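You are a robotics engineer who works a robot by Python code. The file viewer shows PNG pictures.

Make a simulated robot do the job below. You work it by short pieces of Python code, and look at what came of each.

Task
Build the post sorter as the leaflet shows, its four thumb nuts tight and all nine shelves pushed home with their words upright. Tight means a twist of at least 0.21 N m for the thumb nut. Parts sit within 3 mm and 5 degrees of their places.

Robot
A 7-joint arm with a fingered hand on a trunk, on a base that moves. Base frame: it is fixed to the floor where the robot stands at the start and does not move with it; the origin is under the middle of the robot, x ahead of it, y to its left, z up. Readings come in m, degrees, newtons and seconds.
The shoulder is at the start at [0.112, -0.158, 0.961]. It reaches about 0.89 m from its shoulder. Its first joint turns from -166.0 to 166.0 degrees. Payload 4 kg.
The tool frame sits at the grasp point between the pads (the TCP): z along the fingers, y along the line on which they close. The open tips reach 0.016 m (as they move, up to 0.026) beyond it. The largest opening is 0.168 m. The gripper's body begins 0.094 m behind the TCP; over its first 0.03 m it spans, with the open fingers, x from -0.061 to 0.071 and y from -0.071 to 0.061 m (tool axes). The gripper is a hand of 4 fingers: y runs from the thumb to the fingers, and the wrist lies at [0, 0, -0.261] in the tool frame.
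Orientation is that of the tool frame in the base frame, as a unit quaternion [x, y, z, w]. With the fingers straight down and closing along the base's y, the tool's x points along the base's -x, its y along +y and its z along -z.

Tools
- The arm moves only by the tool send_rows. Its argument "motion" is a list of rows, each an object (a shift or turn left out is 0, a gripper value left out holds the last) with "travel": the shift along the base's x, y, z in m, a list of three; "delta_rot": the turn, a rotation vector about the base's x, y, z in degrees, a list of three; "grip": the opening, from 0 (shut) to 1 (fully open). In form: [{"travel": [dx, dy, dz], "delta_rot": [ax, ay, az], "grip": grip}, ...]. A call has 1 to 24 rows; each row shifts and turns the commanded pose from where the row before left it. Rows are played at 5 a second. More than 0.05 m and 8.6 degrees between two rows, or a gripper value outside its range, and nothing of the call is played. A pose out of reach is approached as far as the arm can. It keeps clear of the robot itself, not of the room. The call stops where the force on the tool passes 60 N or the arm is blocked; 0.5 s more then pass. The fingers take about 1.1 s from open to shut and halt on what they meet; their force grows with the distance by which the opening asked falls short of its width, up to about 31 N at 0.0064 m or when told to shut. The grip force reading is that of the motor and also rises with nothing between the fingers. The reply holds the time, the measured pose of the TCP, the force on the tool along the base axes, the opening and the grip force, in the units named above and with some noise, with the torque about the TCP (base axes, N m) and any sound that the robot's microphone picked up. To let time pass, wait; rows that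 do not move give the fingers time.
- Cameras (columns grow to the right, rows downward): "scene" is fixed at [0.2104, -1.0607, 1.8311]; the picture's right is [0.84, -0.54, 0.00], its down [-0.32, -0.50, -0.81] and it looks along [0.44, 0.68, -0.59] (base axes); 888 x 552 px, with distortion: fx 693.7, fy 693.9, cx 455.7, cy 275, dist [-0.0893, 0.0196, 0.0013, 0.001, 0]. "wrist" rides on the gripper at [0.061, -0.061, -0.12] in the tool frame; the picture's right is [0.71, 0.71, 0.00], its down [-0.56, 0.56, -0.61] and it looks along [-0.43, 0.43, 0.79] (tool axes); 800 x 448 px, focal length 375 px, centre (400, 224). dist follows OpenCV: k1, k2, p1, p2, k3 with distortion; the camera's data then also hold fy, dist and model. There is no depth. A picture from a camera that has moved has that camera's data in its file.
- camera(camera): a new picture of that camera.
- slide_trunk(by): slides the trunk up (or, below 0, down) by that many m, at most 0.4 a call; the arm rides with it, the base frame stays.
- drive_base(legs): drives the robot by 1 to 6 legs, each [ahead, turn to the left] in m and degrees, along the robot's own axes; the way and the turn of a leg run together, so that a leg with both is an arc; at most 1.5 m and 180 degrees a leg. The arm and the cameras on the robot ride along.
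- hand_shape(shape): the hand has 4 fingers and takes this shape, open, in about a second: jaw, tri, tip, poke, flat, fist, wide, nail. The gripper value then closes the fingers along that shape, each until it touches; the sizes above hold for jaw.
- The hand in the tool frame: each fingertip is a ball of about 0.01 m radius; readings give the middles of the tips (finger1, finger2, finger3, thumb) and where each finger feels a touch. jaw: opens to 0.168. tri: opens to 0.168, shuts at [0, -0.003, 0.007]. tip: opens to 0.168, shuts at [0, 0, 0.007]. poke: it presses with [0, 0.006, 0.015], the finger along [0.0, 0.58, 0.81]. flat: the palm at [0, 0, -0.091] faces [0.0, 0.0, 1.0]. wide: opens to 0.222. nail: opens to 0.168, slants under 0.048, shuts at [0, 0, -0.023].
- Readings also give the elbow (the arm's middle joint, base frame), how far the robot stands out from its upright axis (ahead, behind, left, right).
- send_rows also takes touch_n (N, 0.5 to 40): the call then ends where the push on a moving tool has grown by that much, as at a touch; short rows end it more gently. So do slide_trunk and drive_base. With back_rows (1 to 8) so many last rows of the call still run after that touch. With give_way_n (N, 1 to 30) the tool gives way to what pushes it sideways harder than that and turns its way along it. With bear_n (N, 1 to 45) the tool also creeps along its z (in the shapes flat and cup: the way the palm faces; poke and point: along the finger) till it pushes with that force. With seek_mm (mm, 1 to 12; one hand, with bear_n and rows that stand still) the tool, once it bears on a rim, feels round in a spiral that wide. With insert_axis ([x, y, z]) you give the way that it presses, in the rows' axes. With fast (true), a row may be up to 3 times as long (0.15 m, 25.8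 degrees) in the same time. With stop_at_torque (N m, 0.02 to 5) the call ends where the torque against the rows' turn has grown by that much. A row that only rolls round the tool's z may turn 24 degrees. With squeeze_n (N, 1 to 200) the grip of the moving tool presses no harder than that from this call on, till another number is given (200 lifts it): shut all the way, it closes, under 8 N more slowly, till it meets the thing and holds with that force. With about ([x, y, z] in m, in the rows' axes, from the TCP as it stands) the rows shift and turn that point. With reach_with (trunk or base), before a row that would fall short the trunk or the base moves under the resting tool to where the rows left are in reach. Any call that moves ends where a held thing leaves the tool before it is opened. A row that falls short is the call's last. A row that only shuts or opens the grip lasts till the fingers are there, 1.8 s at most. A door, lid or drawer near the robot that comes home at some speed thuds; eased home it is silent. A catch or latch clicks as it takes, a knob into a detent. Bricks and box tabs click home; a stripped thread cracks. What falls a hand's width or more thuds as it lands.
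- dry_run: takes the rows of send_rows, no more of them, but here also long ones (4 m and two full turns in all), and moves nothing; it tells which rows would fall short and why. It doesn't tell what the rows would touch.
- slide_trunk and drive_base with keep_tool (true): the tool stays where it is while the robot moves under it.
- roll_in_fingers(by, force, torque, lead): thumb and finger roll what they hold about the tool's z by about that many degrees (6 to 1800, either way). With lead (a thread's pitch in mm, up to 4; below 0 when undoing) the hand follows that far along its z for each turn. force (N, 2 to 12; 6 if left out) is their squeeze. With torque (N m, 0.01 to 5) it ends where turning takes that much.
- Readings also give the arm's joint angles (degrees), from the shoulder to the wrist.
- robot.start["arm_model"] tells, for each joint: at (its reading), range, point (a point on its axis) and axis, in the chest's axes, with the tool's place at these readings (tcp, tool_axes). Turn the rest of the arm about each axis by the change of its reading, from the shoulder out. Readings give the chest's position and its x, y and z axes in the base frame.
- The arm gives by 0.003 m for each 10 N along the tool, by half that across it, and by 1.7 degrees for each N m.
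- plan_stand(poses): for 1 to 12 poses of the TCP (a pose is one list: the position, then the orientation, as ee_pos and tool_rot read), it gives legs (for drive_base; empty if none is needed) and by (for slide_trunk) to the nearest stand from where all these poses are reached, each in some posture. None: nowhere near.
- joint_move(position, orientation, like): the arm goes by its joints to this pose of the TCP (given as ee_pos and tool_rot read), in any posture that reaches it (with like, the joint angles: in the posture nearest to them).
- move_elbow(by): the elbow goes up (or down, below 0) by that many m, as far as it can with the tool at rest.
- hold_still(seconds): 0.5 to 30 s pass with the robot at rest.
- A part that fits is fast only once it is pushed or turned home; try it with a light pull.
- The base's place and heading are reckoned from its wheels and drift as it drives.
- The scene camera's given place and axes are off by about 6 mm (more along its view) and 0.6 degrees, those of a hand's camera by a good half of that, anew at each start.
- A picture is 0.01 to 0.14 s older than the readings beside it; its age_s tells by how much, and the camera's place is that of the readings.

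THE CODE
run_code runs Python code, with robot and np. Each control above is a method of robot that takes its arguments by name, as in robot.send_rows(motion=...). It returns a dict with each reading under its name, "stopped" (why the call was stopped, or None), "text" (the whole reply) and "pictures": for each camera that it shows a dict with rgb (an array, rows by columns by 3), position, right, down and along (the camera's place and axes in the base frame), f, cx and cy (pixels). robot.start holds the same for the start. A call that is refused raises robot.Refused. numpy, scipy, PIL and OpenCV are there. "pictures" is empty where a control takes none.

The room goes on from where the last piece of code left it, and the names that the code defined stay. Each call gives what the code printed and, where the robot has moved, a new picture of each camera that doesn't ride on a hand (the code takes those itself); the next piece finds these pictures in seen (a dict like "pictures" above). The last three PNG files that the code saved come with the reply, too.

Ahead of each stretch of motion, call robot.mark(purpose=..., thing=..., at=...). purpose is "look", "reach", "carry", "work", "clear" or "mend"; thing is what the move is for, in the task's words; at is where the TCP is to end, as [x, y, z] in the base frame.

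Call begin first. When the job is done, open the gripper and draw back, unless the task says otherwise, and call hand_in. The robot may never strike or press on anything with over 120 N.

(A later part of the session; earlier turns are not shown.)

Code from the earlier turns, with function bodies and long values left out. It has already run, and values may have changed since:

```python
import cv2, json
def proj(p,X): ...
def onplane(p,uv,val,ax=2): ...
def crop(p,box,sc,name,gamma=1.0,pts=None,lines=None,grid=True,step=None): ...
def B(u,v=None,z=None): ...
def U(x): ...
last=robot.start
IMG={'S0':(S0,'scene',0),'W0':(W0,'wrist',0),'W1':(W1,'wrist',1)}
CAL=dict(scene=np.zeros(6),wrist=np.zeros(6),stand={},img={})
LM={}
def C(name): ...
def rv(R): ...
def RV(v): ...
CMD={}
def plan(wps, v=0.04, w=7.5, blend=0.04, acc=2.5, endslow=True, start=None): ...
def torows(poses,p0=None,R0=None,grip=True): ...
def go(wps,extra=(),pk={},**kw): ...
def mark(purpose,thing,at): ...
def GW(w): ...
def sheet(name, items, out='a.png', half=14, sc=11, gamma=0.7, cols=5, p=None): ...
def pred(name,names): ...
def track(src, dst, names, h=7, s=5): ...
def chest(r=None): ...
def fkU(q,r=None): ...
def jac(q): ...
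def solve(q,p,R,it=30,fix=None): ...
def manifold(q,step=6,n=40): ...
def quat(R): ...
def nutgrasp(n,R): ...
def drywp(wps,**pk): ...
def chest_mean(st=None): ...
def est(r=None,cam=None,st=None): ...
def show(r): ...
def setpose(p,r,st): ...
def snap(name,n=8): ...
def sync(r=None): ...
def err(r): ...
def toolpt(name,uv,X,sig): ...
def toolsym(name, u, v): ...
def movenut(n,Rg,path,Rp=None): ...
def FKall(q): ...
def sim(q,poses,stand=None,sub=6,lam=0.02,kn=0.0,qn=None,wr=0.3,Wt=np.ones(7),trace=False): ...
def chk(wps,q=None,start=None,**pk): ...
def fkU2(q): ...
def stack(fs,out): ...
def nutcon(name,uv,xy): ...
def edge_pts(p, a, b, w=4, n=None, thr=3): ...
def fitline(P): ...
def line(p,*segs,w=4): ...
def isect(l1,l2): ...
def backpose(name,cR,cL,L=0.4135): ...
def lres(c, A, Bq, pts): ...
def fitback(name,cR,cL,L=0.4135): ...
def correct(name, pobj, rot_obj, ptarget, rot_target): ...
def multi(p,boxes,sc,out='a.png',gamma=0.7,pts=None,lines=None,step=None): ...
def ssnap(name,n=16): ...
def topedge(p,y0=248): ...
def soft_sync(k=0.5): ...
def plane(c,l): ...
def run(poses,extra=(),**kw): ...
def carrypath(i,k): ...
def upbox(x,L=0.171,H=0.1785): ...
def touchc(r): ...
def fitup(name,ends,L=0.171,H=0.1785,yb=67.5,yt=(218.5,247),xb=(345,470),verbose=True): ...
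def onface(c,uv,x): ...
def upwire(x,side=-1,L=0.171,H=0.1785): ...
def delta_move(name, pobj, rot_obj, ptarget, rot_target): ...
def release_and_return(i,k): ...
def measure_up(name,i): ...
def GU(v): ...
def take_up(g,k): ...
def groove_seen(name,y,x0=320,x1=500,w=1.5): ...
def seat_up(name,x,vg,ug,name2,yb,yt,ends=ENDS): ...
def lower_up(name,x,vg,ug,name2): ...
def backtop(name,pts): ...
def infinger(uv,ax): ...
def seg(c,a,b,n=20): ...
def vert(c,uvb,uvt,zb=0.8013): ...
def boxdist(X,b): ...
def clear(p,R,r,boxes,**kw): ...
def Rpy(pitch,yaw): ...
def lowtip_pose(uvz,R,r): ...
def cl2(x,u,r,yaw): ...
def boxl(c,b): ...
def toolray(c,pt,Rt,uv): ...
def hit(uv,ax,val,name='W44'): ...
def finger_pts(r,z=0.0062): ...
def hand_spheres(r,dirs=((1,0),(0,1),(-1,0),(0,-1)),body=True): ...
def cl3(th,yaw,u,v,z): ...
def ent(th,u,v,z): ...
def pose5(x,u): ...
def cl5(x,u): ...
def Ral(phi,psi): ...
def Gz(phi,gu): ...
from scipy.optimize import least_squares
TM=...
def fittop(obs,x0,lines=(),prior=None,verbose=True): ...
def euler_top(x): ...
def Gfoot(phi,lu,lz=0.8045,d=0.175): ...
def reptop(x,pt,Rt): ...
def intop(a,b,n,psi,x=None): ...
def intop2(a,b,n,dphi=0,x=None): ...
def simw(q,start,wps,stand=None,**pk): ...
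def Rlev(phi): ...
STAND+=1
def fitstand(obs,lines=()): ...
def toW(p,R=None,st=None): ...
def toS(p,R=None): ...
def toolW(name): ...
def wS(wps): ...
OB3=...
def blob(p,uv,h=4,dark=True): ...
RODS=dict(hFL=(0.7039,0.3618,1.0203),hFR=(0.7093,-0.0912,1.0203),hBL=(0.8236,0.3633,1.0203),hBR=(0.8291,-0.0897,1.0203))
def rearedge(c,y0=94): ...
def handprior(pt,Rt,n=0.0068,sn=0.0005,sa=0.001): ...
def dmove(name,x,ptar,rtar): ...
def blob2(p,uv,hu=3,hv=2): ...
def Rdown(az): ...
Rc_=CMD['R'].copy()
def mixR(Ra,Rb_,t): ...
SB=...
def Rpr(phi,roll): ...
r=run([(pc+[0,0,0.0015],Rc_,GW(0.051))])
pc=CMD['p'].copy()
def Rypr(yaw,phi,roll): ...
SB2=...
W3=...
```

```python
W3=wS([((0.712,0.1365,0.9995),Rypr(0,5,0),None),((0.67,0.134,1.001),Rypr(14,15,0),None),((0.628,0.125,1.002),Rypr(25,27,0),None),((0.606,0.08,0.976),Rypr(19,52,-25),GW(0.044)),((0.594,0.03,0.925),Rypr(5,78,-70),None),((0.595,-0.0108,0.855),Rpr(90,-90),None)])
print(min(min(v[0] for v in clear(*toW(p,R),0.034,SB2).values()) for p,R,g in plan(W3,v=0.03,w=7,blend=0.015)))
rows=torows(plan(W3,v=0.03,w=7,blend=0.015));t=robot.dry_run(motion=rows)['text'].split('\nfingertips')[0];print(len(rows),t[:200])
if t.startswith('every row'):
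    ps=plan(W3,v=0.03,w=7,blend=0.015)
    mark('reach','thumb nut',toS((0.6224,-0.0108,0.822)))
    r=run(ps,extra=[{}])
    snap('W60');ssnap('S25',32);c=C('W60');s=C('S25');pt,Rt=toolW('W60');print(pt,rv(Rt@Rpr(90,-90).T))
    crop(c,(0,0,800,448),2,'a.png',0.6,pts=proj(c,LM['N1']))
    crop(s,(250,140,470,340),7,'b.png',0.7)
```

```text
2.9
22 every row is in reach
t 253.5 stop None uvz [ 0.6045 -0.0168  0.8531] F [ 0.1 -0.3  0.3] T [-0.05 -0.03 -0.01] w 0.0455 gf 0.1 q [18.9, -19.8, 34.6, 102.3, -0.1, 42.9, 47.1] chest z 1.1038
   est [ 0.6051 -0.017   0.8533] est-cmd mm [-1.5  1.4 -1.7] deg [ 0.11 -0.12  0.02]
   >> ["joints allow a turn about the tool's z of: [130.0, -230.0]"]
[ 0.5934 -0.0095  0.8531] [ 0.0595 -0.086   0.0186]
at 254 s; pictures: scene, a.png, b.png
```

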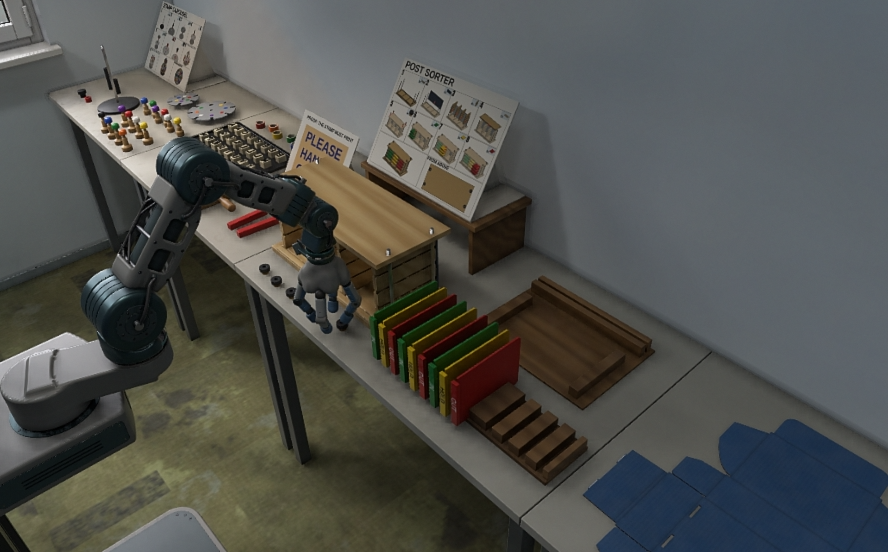

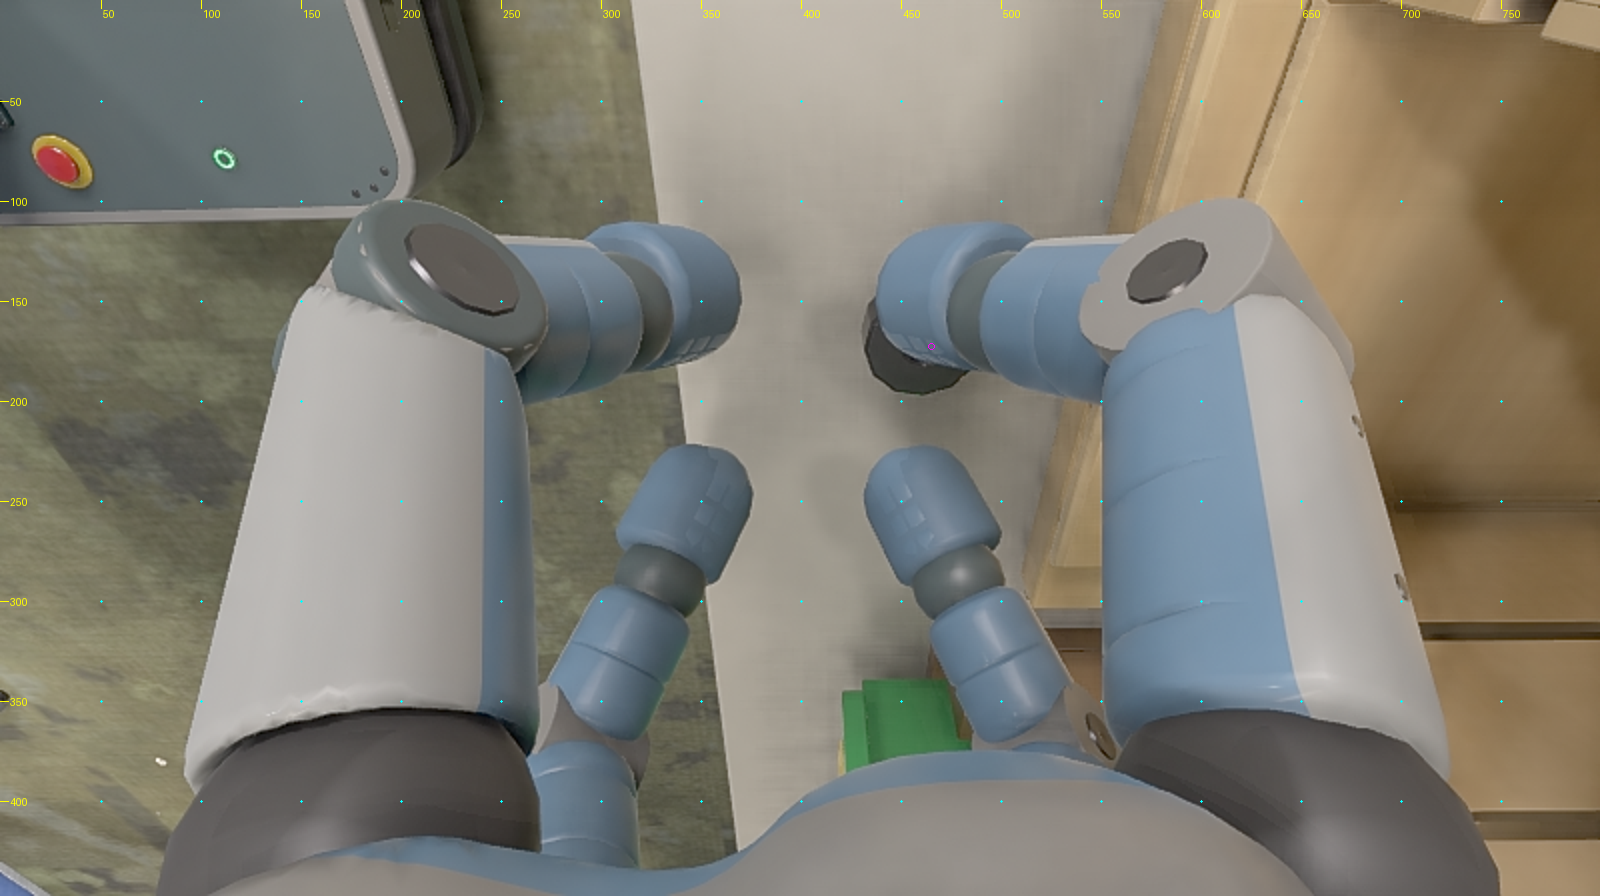

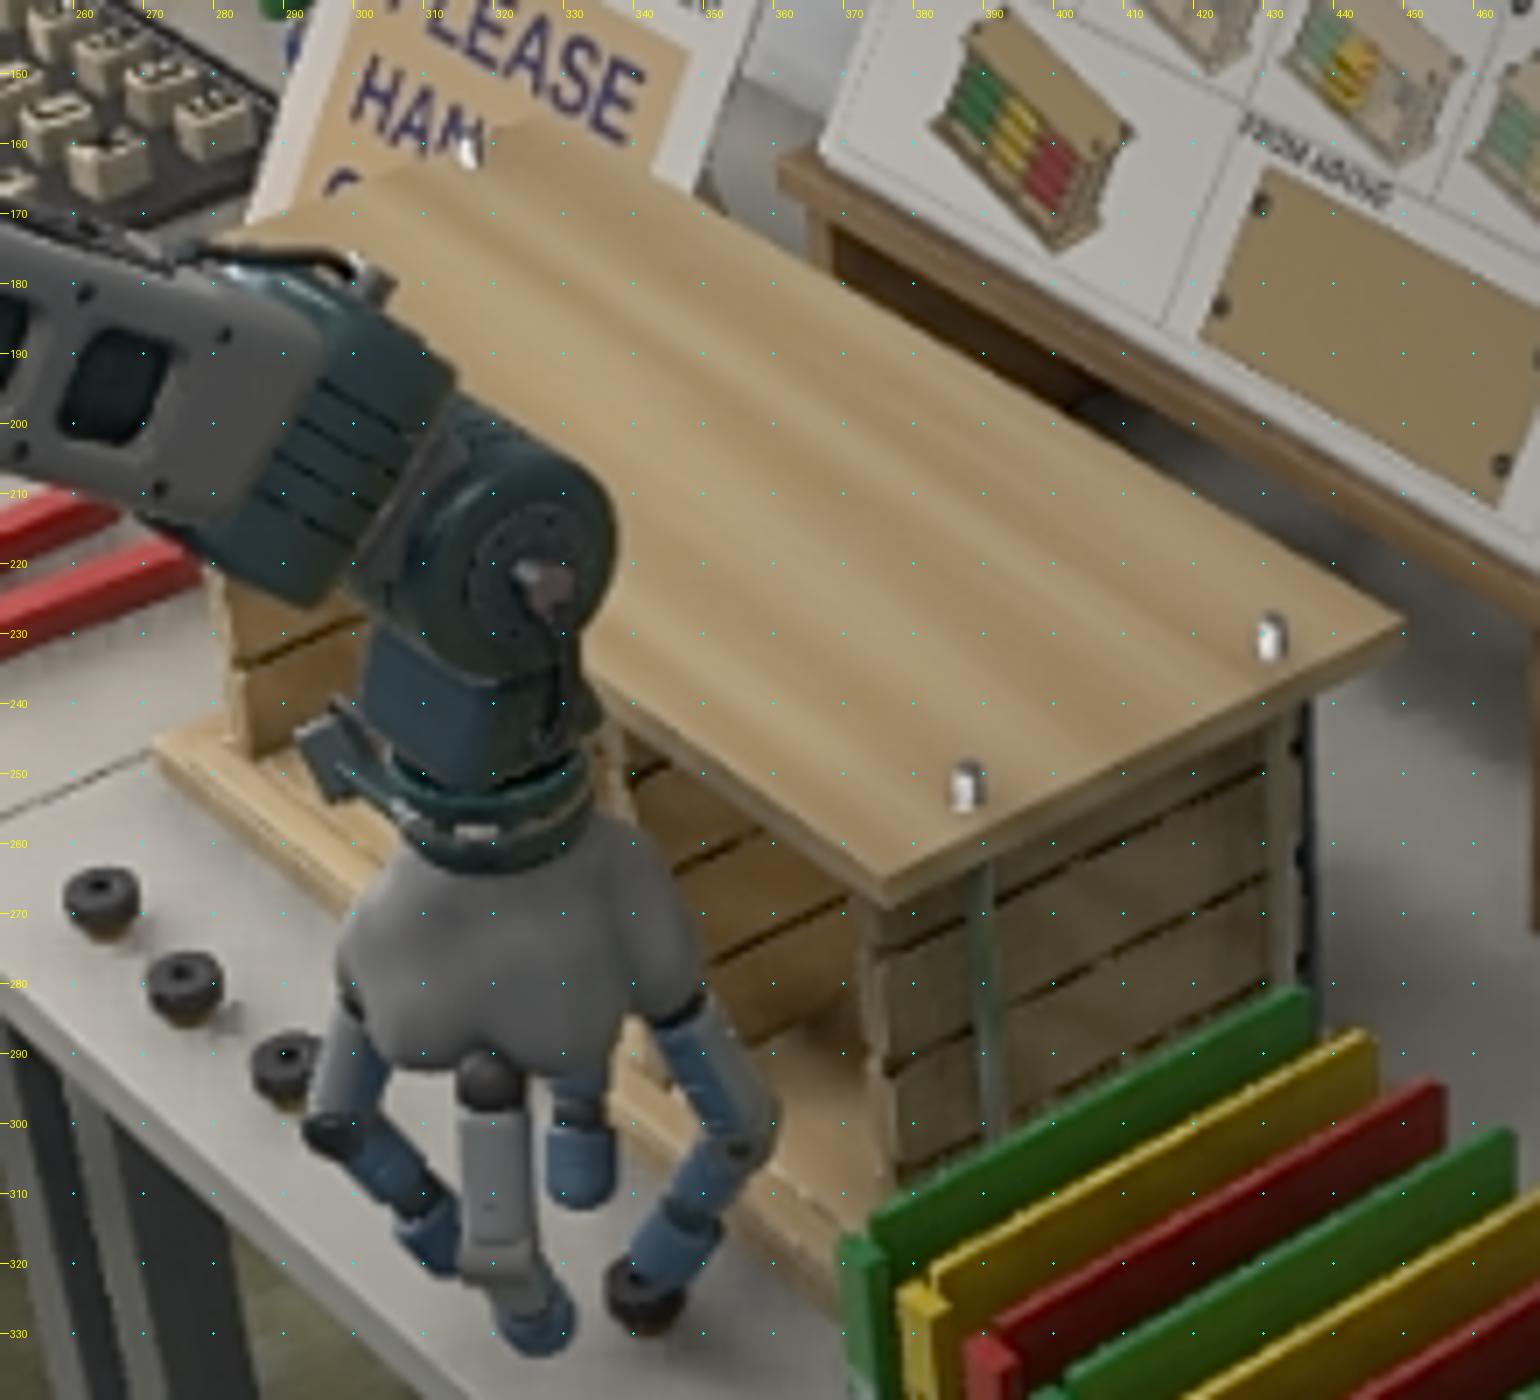

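```python
def circfit(c,uvs,z,r=None,x0=None):
    P=onplane(c,np.array(uvs,float),z)[:,:2]
    f=lambda x:np.linalg.norm(P-x[:2],axis=1)-(x[2] if r is None else r)
    o=least_squares(f,np.r_[P.mean(0) if x0 is None else x0[:2],0.013]);return np.r_[o.x[:2],z],o.x[2],o.fun
n1,_,e=circfit(c,[(432,172),(436,186),(447,194.5),(460,196.7),(474,193),(483,186)],0.8203,0.0128,LM['N1']);print(n1,e)
OB3b=OB3+[('W60',(0.6224,-0.011,0.8203),proj(c,n1),1.0)]
fitstand(OB3b)
c=C('W60');n1,_,e=circfit(c,[(432,172),(436,186),(447,194.5),(460,196.7),(474,193),(483,186)],0.8203,0.0128,LM['N1']);print(n1)
RN=Rpr(90,-90)
def dtool(name,pw,Rw):
    pn,Rn=toS(pw,Rw);p0,R0=IMG[name][0]['tool'];pc,Rc_=IMG[name][0]['cmd'];return pc+(pn-p0),(Rn@R0.T)@Rc_
soft_sync(0.4)
Wn=wS([((0.608,n1[1],0.842),RN),((n1[0],n1[1],0.839),RN)])
r=go(Wn,pk=dict(v=0.012,acc=1.0,blend=0.01),touch_n=4,extra=[{}])
snap('W61');c=C('W61');pt,Rt=toolW('W61');print(pt,rv(Rt@RN.T))
crop(c,(280,80,520,300),5,'a.png',0.6,pts=proj(c,n1))
```

```text
[ 0.6202 -0.012   0.8203] [ 0.0006 -0.     -0.0002 -0.0001  0.0002  0.0004]
stand [-0.01    0.0086] 0.06 res [ 0.8  2.  -0.7 -0.9 -0.4 -0.5 -0.8 -0.3 -1.  -0.3  1.4 -0.1]
[ 0.6217 -0.011   0.8203]
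t 255.3 stop None uvz [ 0.632  -0.0192  0.8382] F [-0.2 -0.4 -0.4] T [-0.   -0.01  0.  ] w 0.0455 gf 0.1 q [17.8, -17.9, 41.0, 94.2, 0.0, 44.7, 45.9] chest z 1.1038
   est [ 0.6321 -0.0194  0.8386] est-cmd mm [ 0.4  0.5 -0.4] deg [ 0.01 -0.09 -0.11]
   >> ["joints allow a turn about the tool's z of: [130.0, -220.0]"]
[ 0.6221 -0.0107  0.8387] [-0.0074 -0.1311 -0.1237]
at 255 s; pictures: scene, a.png
```

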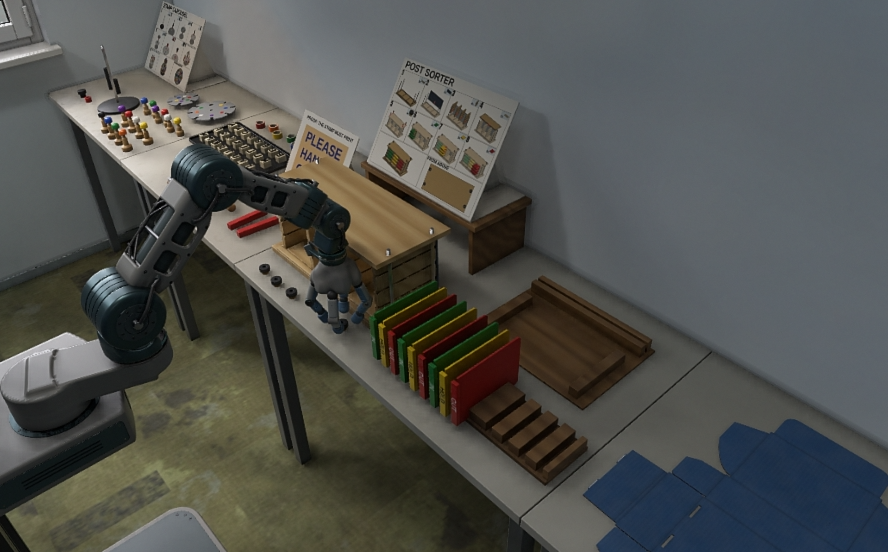

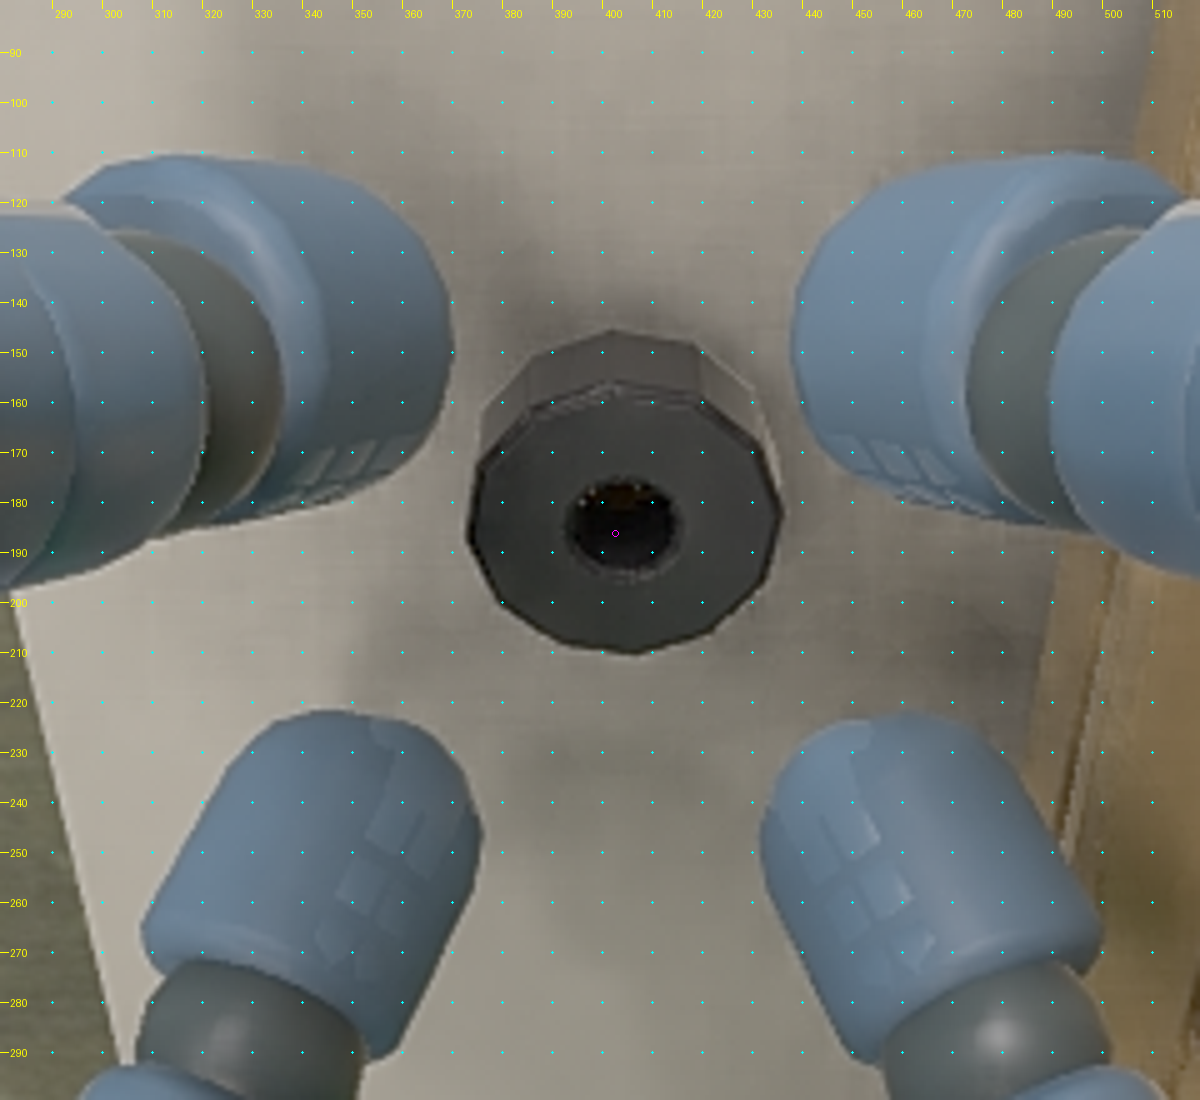

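```python
n1=onplane(c,(404.3,185),0.8203);print(n1)
pn,Rn=dtool('W61',n1+[0,0,0.0015],RN)
r=go([(pn,Rn,GW(0.040))],pk=dict(v=0.008,acc=1.0),touch_n=4)
r=robot.send_rows(motion=[{'grip':0.0}],squeeze_n=10);show(r);CMD['g']=0.0;err(r)
print(r['fingertips'],r.get('touch'))
snap('W62');c=C('W62');pt,Rt=toolW('W62');print(pt,rv(Rt@RN.T))
crop(c,(320,120,490,280),7,'a.png',0.6,pts=proj(c,n1))
```

```text
[ 0.6225 -0.0104  0.8203]
t 256.4 stop None uvz [ 0.6312 -0.0183  0.8227] F [ 0.9  0.4 -0.5] T [ 0.    0.03 -0.02] w 0.0389 gf 0.1 q [17.6, -17.8, 43.1, 94.3, 0.0, 42.5, 45.9] chest z 1.1038
   est [ 0.6314 -0.0183  0.8228] est-cmd mm [-0.7  1.3  0.7] deg [ 0.01 -0.22 -0.18]
   >> ["joints allow a turn about the tool's z of: [130.0, -220.0]"]
t 257.9 stop None uvz [ 0.6312 -0.0184  0.8228] F [ 0.6 -0.5 -0.4] T [-0.04  0.01  0.01] w 0.024 gf 9.5 q [17.6, -17.8, 43.1, 94.3, 0.0, 42.5, 45.9] chest z 1.1038
   est [ 0.6314 -0.0183  0.8228] est-cmd mm [-0.7  1.3  0.8] deg [ 0.01 -0.23 -0.18]
[[0.0192, -0.0003, 0.0062], [-0.0002, 0.0218, 0.0063], [-0.0205, 0.0003, 0.006], [0.001, -0.0189, 0.0059]] [[0.0138, 0.0001, 0.0061], [-0.0004, 0.0154, 0.0053], [-0.0132, -0.0001, 0.0059], [-0.0001, -0.0121, 0.0059]]
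[ 0.6213 -0.0095  0.823 ] [-0.0206 -0.1482 -0.0823]
at 258 s; pictures: scene, a.png
```

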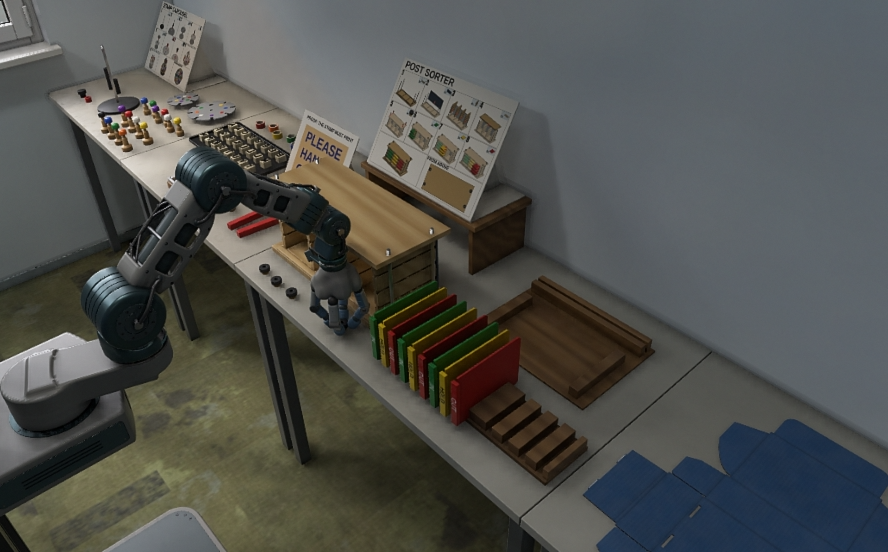

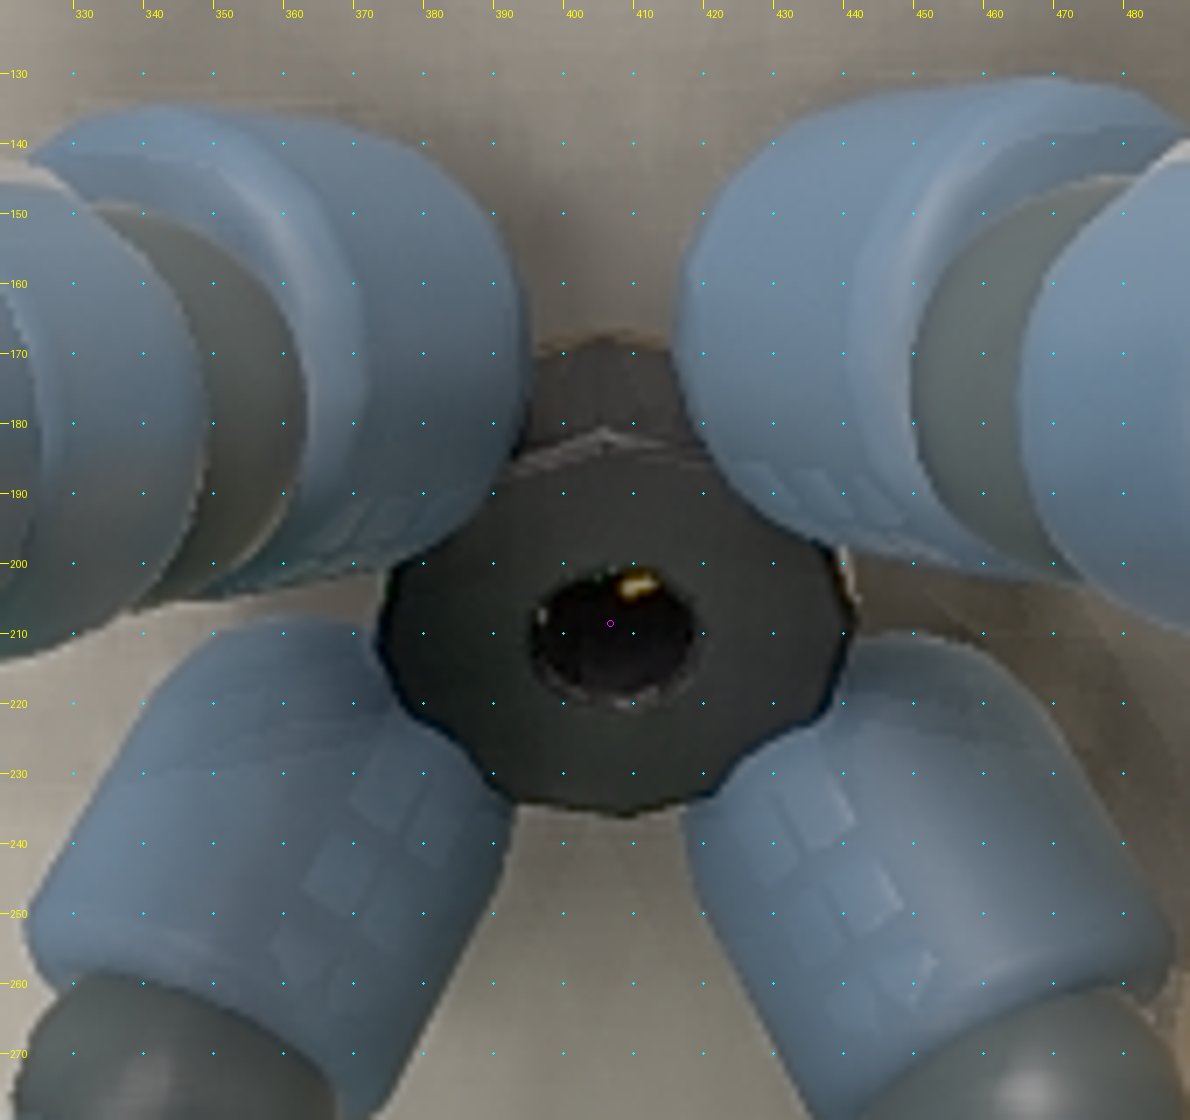

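```python
NUT=hit((407.2,210.3),2,0.0027,'W62');print('nut in tool',NUT)
def Rz_down(az): return Rdown(az)
def rollwps(pts,az0,az1):
    # waypoints with the camera azimuth going evenly from az0 to az1, split so that no step is over 90 deg
    pts=[np.array(p,float) for p in pts];return pts
c0,Rc0=chest_mean();c0=c0-[0,0,last['trunk travel left (down, up)'][1]]
def drive_pred(legs,c=None,Rc=None):
    c=c0.copy() if c is None else c.copy();Rc=Rc0.copy() if Rc is None else Rc.copy()
    for L,a in legs:
        t=np.radians(a);ch=L if abs(t)<1e-6 else 2*L/t*np.sin(t/2)
        c=c+RV([0,0,a/2])@Rc[:,0]*ch;Rc=RV([0,0,a])@Rc
    return c,Rc
W4=wS([((0.618,-0.010,0.836),Rdown(90.6)),((0.592,-0.010,0.85),Rdown(92)),((0.588,-0.01,0.93),Rdown(150)),((0.588,-0.01,1.02),Rdown(215)),((0.60,-0.01,1.075),Rdown(262))])
def plan_roll(wps,**pk): return plan(wps,**pk)
q1,pts=simw(last['joint angles'],None,W4,v=0.035,w=8.4,blend=0.015)
for p,R,g in plan(W4,v=0.035,w=8.4,blend=0.015): 
    pw,Rw=toW(p,R);cl={k:(float(v[0]),v[1]) for k,v in clear(pw,Rw,0.021,SB2).items() if v[0]<10}
    if cl: print(pw.round(3),cl)
for legs in ([[0.22,25]],[[0.24,22]],[[0.24,28]]):
    c1,Rc1=drive_pred(legs);dR=Rc1@Rc0.T;p1=c1+dR@(W4[-1][0]-c0);R1=dR@W4[-1][1]
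    print(legs,'j1',toW(c1+Rc1[:,0]*0.06).round(3),'tcp',toW(p1).round(3))
    q2,pts=simw(q1,dict(p=p1,R=R1),wS([((0.8236,0.363,1.075),Rdown(315))]),stand=(c1,Rc1))
```

```text
nut in tool [-0.001  -0.0111  0.0027]
rows 24 end [  32.  -38.   23.   73.   -0.   84. -120.] err 0.0  min [  18.  -38.   21.   73.   -0.   43. -120.] max [ 32. -18.  41. 103.  -0.  84.  46.]
[ 0.6   -0.01   0.846] {'top': (9.7, 'body')}
[[0.22, 25]] j1 [0.242 0.104 1.103] tcp [0.769 0.309 1.075]
rows 6 end [  21.  -25.   41.   44.    0.   95. -150.] err 0.0  min [  21.  -37.   24.   44.   -1.   84. -150.] max [  32.  -25.   41.   71.    0.   95. -123.]
[[0.24, 22]] j1 [0.265 0.1   1.103] tcp [0.801 0.277 1.075]
rows 7 end [  21.  -31.   36.   52.    0.   91. -147.] err 0.0  min [  21.  -37.   24.   52.   -1.   84. -147.] max [  32.  -31.   36.   72.    0.   91. -122.]
[[0.24, 28]] j1 [0.258 0.117 1.103] tcp [0.773 0.349 1.075]
rows 6 end [  27.  -29.   35.   54.   -1.   90. -148.] err 0.0  min [  27.  -37.   24.   54.   -2.   84. -148.] max [  32.  -29.   35.   72.   -0.   90. -123.]
at 258 s; pictures: none, as the robot has not moved
```

```python
def hit(uv,ax,val,name):
    o,d=toolray(C(name),*toolW(name),uv);return (o+d*(val-o[ax])/d[ax])
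NUT=hit((407.2,210.3),2,0.0027,'W62');print('nut in tool',NUT.round(4))
W4[-1]=wS([((0.60,-0.01,1.068),Rdown(262))])[0]
mark('carry','thumb nut',toS((0.8236,0.363,1.035)))
r=go(W4,pk=dict(v=0.035,w=8.4,blend=0.015))
print(r['fingertips'],r.get('touch'))
assert not r['stopped'] and r['gripper_width']>0.018
r=robot.drive_base(legs=[[0.24,28]]);old=CAL['stand'][STAND].copy();STAND+=1;CAL['stand'][STAND]=old;show(r);sync();err(r)
snap('W63');ssnap('S26');c=C('W63');pt,Rt=toolW('W63');print(pt)
TOPZ=1.008
CORN={n:np.array([0.7665,0.1363,TOPZ])+RV([0,0,0.65])@np.array(TM[n]) for n in TM if n[0]=='c'}
crop(c,(0,0,800,448),2,'a.png',0.7,pts=proj(c,np.array([RODS['hBL'],RODS['hFL'],CORN['cBL'],CORN['cFL']])))
```

```text
nut in tool [-0.0003  0.0022  0.0027]
t 263.2 stop None uvz [ 0.6096 -0.019   1.0675] F [-0.7  0.3  0.3] T [0.03 0.05 0.01] w 0.024 gf 9.8 q [32.4, -37.6, 23.0, 74.7, -1.6, 82.2, -118.7] chest z 1.1046
   est [ 0.6098 -0.0181  1.0673] est-cmd mm [-0.2  0.7 -0.7] deg [ 0.24 -0.05 -0.28]
   >> ['touch: [[0.0146, 0.0001, 0.0059], [-0.0008, 0.0151, 0.0057], [-0.013, 0.0001, 0.0057], [0.0001, -0.0124, 0.006]]', "joints allow a turn about the tool's z of: [310.0, -120.0]"]
[[0.0192, -0.0003, 0.0062], [-0.0002, 0.0218, 0.0063], [-0.0205, 0.0003, 0.006], [0.001, -0.0189, 0.0059]] [[0.0146, 0.0001, 0.0059], [-0.0008, 0.0151, 0.0057], [-0.013, 0.0001, 0.0057], [0.0001, -0.0124, 0.006]]
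t 265.5 stop None uvz [0.7802 0.3292 1.0681] F [-0.2  0.3 -0.1] T [-0.01 -0.02  0.  ] w 0.0239 gf 10.1 q [32.3, -37.9, 23.2, 74.5, 0.3, 82.4, -120.6] chest z 1.1055
   est [0.7803 0.3292 1.0681] est-cmd mm [0. 0. 0.] deg [0. 0. 0.]
[0.7699 0.3379 1.068 ]
at 266 s; pictures: scene, a.png
```

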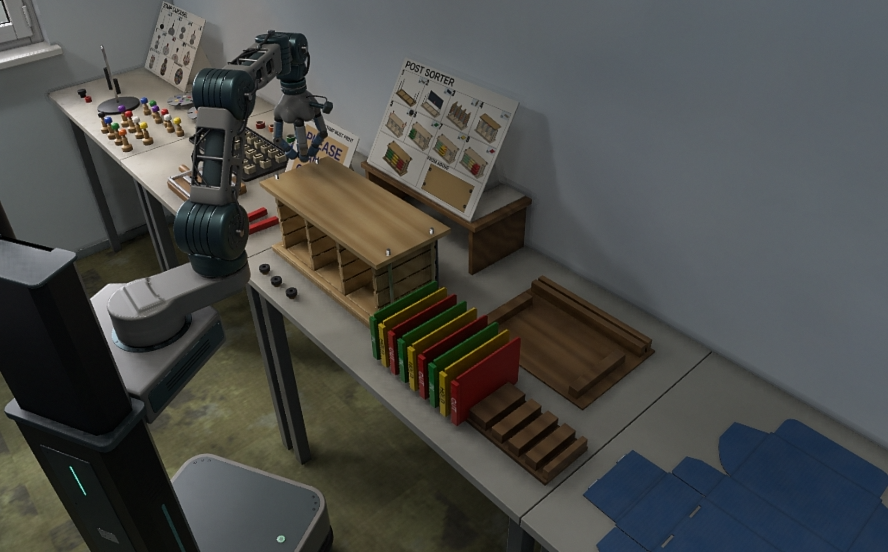

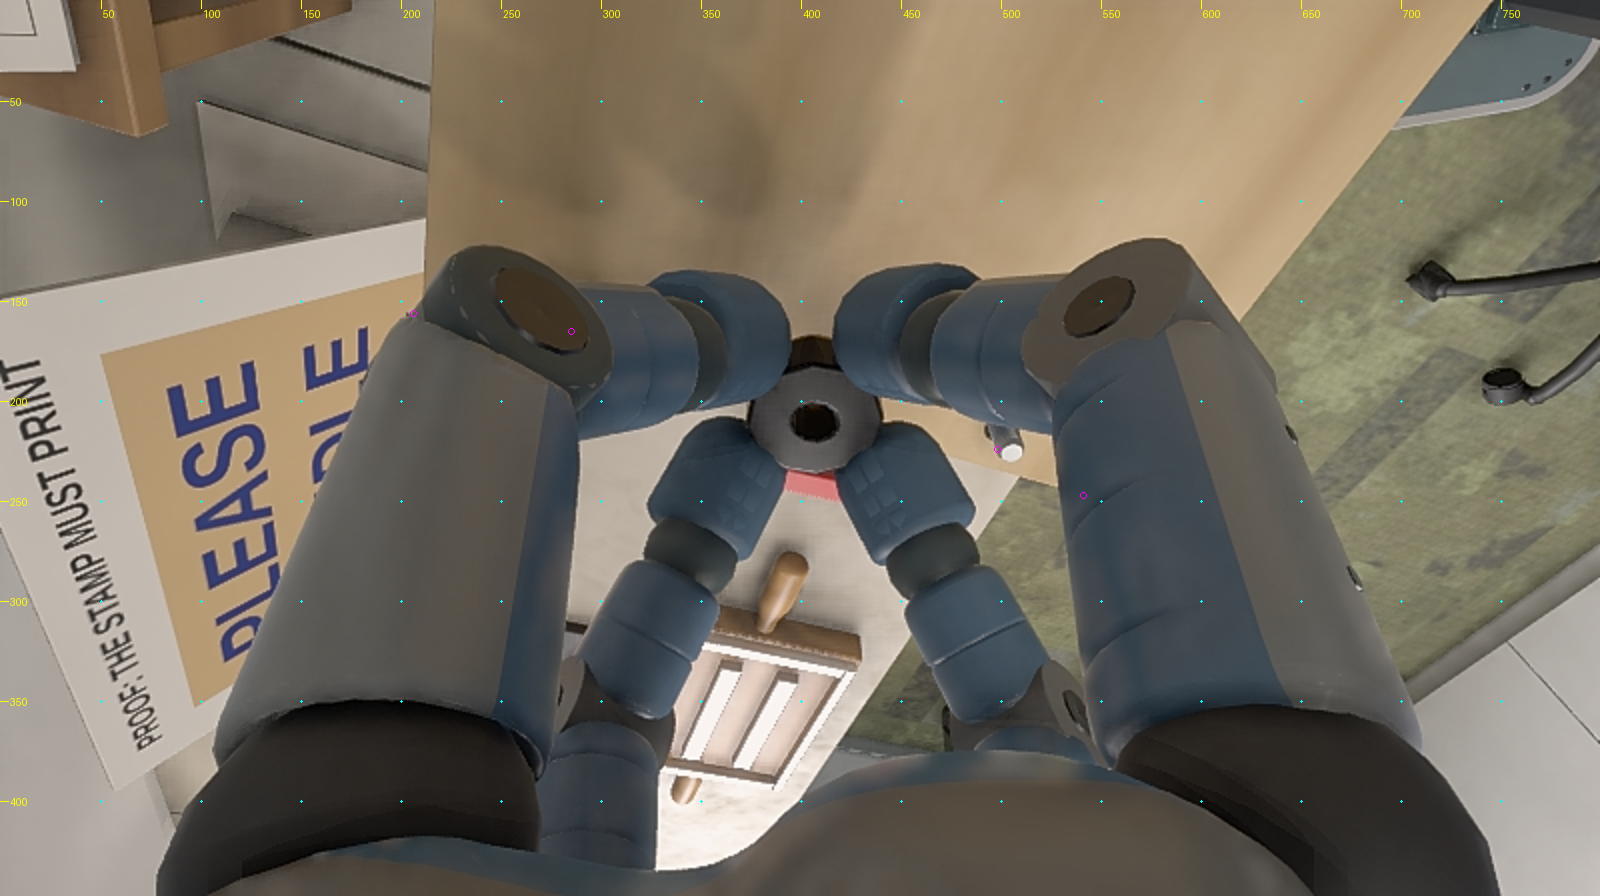

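```python
OB4=[('W63',RODS['hFL'],(505.2,225.6),1.0)]
LN4=[('W63',CORN['cBL'],CORN['cBR'],[(216,5),(214,60),(211.5,125)],0.4),('W63',CORN['cFL'],CORN['cFR'],[(742,2),(696,62),(625,151)],0.4),('W63',CORN['cFL'],CORN['cBL'],[(478,230),(524,242)],0.4)]
fitstand(OB4,LN4)
c0,Rc0=chest_mean();c0=c0-[0,0,last['trunk travel left (down, up)'][1]]
def over(rod,az,z,nut):
    R=Rdown(az);return np.array([rod[0],rod[1],z])-R@np.array([nut[0],nut[1],0]),R
Wb=wS([over(RODS['hBL'],326,1.066,NUT)])
q,pts=simw(last['joint angles'],None,Wb,v=0.03,w=8.4)
r=go(Wb,pk=dict(v=0.03,w=8.4),extra=[{}])
snap('W64');c=C('W64');pt,Rt=toolW('W64');print(pt,rv(Rt@Rdown(326).T))
crop(c,(330,90,480,260),6,'a.png',0.7,pts=proj(c,np.array([RODS['hBL']])))
```

```text
stand [-0.0023  0.0058] 0.72 res [-0.8 -0.4 -1.3 -1.1 -0.9  0.4  0.7  0.6 -0.3  0.1]
rows 7 end [  28.  -31.   37.   53.   -1.   90. -158.] err 0.0  min [  28.  -38.   24.   53.   -1.   83. -158.] max [  32.  -31.   37.   73.    0.   90. -123.]
t 268.3 stop None uvz [0.8321 0.3527 1.0685] F [ 0.4  0.2 -0.5] T [ 0.03  0.   -0.01] w 0.0239 gf 9.3 q [26.1, -26.8, 37.1, 52.7, -11.4, 90.3, -149.5] chest z 1.1055
   est [0.8323 0.3525 1.0685] est-cmd mm [-0.3  0.3  2.5] deg [-0.13  0.11 -0.25]
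   >> ['touch: [[0.0134, 0.0006, 0.006], [-0.0004, 0.0149, 0.006], [-0.0141, -0.0002, 0.0053], [-0.0009, -0.0116, 0.0062]]', "joints allow a turn about the tool's z of: [360.0, -40.0]"]
[0.8255 0.3637 1.0682] [-0.1012  0.113  -0.2987]
at 268 s; pictures: scene, a.png
```

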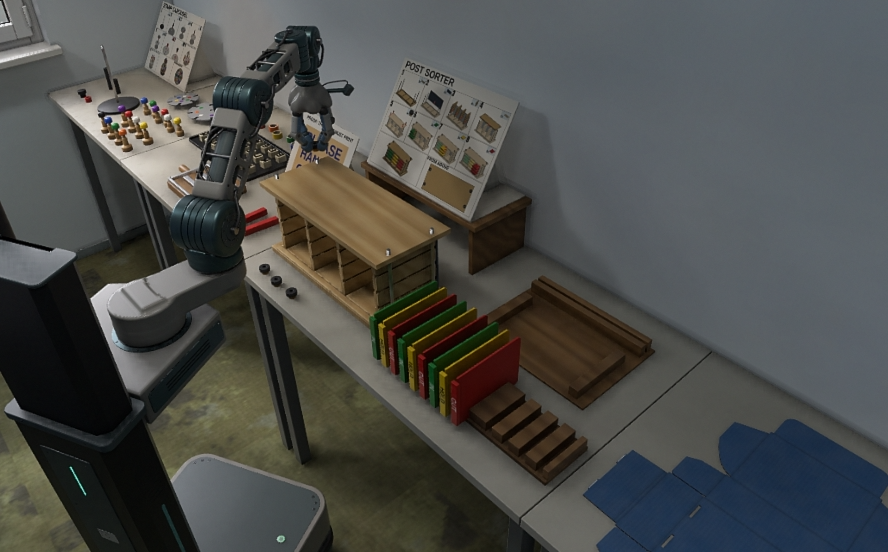

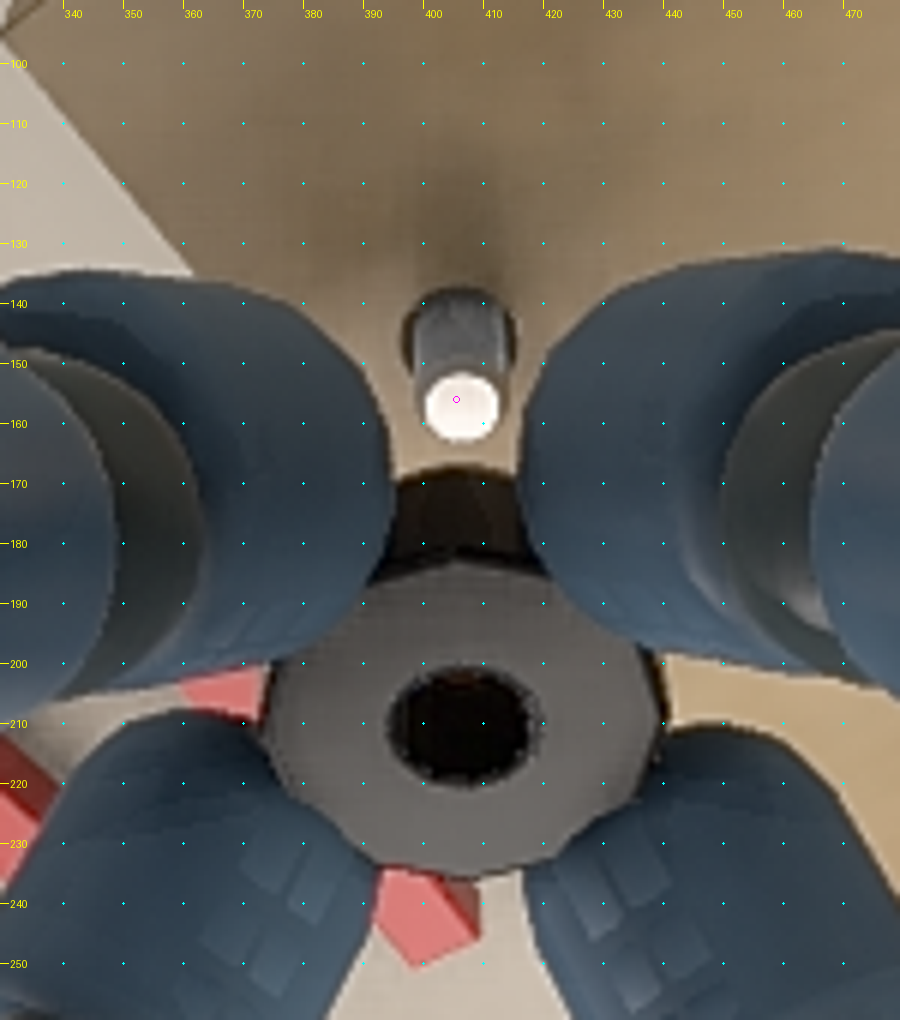

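```python
rod=onplane(c,(406.5,157.2),1.0203);NUT=hit((406.5,210.3),2,0.0027,'W64');print(rod,NUT.round(4))
pw,Rw=over(rod,326,1.046,NUT)
pn,Rn=dtool('W64',pw,Rw);print(pn-CMD['p'])
r=go([(pn,Rn,None)],pk=dict(v=0.008,acc=1.5),extra=[{}])
pe,Re=toW(*est());print('nut axis - rod mm',((pe+Re@NUT-rod)*1000).round(1))
```

```text
[0.8228 0.3633 1.0203] [-0.0005  0.002   0.0027]
[-0.0006 -0.0006 -0.0222]
t 269.7 stop None uvz [0.8314 0.3525 1.0447] F [-0.6  0.2  0.1] T [-0.01  0.01  0.  ] w 0.0239 gf 10.3 q [37.8, -41.0, 43.8, 46.1, -17.0, 90.2, -141.9] chest z 1.1057
   est [0.8316 0.3523 1.0448] est-cmd mm [-0.5  0.6  1. ] deg [-0.19  0.1  -0.01]
   >> ['touch: [[0.0141, 0.0003, 0.0058], [0.0001, 0.015, 0.0056], [-0.0129, 0.0002, 0.0062], [0.0004, -0.0124, 0.0064]]', "joints allow a turn about the tool's z of: [360.0, -60.0]"]
nut axis - rod mm [-0.1  0.3 21.8]
at 270 s; pictures: scene
```

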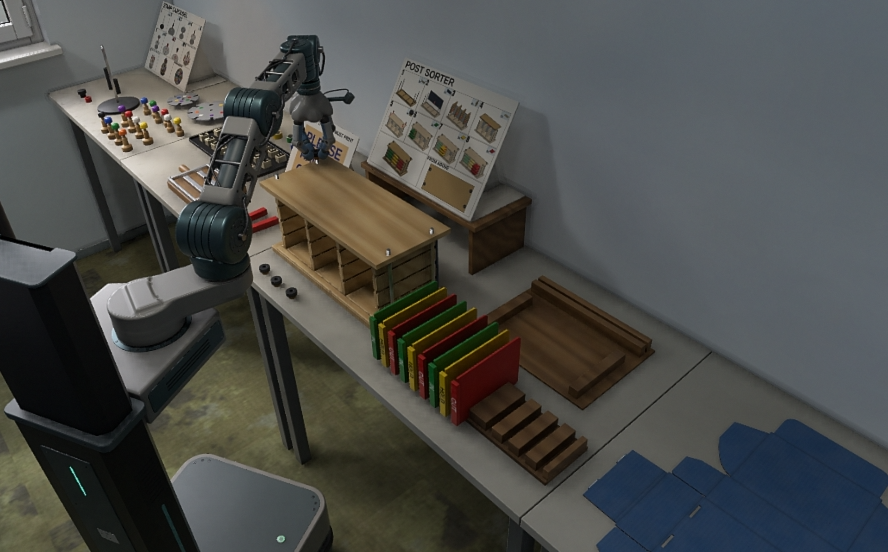

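```python
qc=np.array(last['joint angles']);pe,Re=est()
def ikS(q0,p,R,fix=(4,)):
    q=np.array(q0,float)
    for it in range(60):
        a,b,J,_=FKall(q);e=np.r_[Rc0.T@(p-c0)-a,0.3*cv2.Rodrigues((Rc0.T@R)@b.T)[0].ravel()];J[3:]*=0.3
        for f_ in fix: J[:,f_]=0
        q=q+np.degrees(J.T@np.linalg.solve(J@J.T+1e-8*np.eye(6),e))*0.7
    return q,np.linalg.norm(e)
c0,Rc0=chest_mean();c0=c0-[0,0,last['trunk travel left (down, up)'][1]]
for q1 in (2,10,18,26):
    q,e=ikS([q1,-q1,30,65,0,85,-160],CMD['p']+[0,0,0.004],CMD['R'],fix=(0,4));
    dev=np.array([Rc0@FKall(qc+(q-qc)*t)[0]+c0-pe for t in np.linspace(0,1,11)])
    print(q.round(1),round(e,4),'min dz',dev[:,2].min().round(4),'max lat',np.linalg.norm(dev[:,:2],axis=1).max().round(4))
```

```text
[   2.     4.    31.2   66.3    0.    82.3 -168.1] 0.0003 min dz 0.0 max lat 0.0126
[  10.    -6.9   31.4   66.1    0.    82.4 -165.2] 0.0003 min dz 0.0 max lat 0.0082
[  18.   -17.7   32.7   63.9    0.    83.2 -162.4] 0.0002 min dz 0.0 max lat 0.0048
[  26.   -28.4   35.4   59.5    0.    84.9 -159.8] 0.0002 min dz 0.0 max lat 0.0025
at 270 s; pictures: none, as the robot has not moved
```

```python
pt_=CMD['p']+[0,0,0.004];Rt_=CMD['R']
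q,e=ikS([16,-15,32,64,0,83,-163],pt_,Rt_,fix=(0,4))
mark('mend','thumb nut',pt_)
r=robot.joint_move(position=B(pt_).tolist(),orientation=quat(Rt_) if not isinstance(quat(Rt_),np.ndarray) else quat(Rt_).tolist(),like=q.round(1).tolist());show(r);CMD['p']=pt_;err(r)
snap('W65');c=C('W65');pt,Rt=toolW('W65');print(pt,'nut axis - rod mm',((pt+Rt@NUT-rod)*1000).round(1))
crop(c,(330,90,480,260),6,'a.png',0.7,pts=proj(c,np.array([rod,rod-[0,0,0.0123]])))
```

```text
t 271.1 stop None uvz [0.8324 0.3516 1.0476] F [ 0.3 -0.1 -0.1] T [-0.01  0.02  0.01] w 0.0239 gf 9.7 q [16.2, -15.1, 32.6, 64.1, -0.7, 83.4, -162.5] chest z 1.1045
   est [0.8322 0.3514 1.0477] est-cmd mm [ 0.2 -0.3 -0.1] deg [-0.09  0.18 -0.01]
[0.8253 0.3624 1.0477] nut axis - rod mm [ 0.4 -0.8 24.7]
at 271 s; pictures: scene, a.png
```

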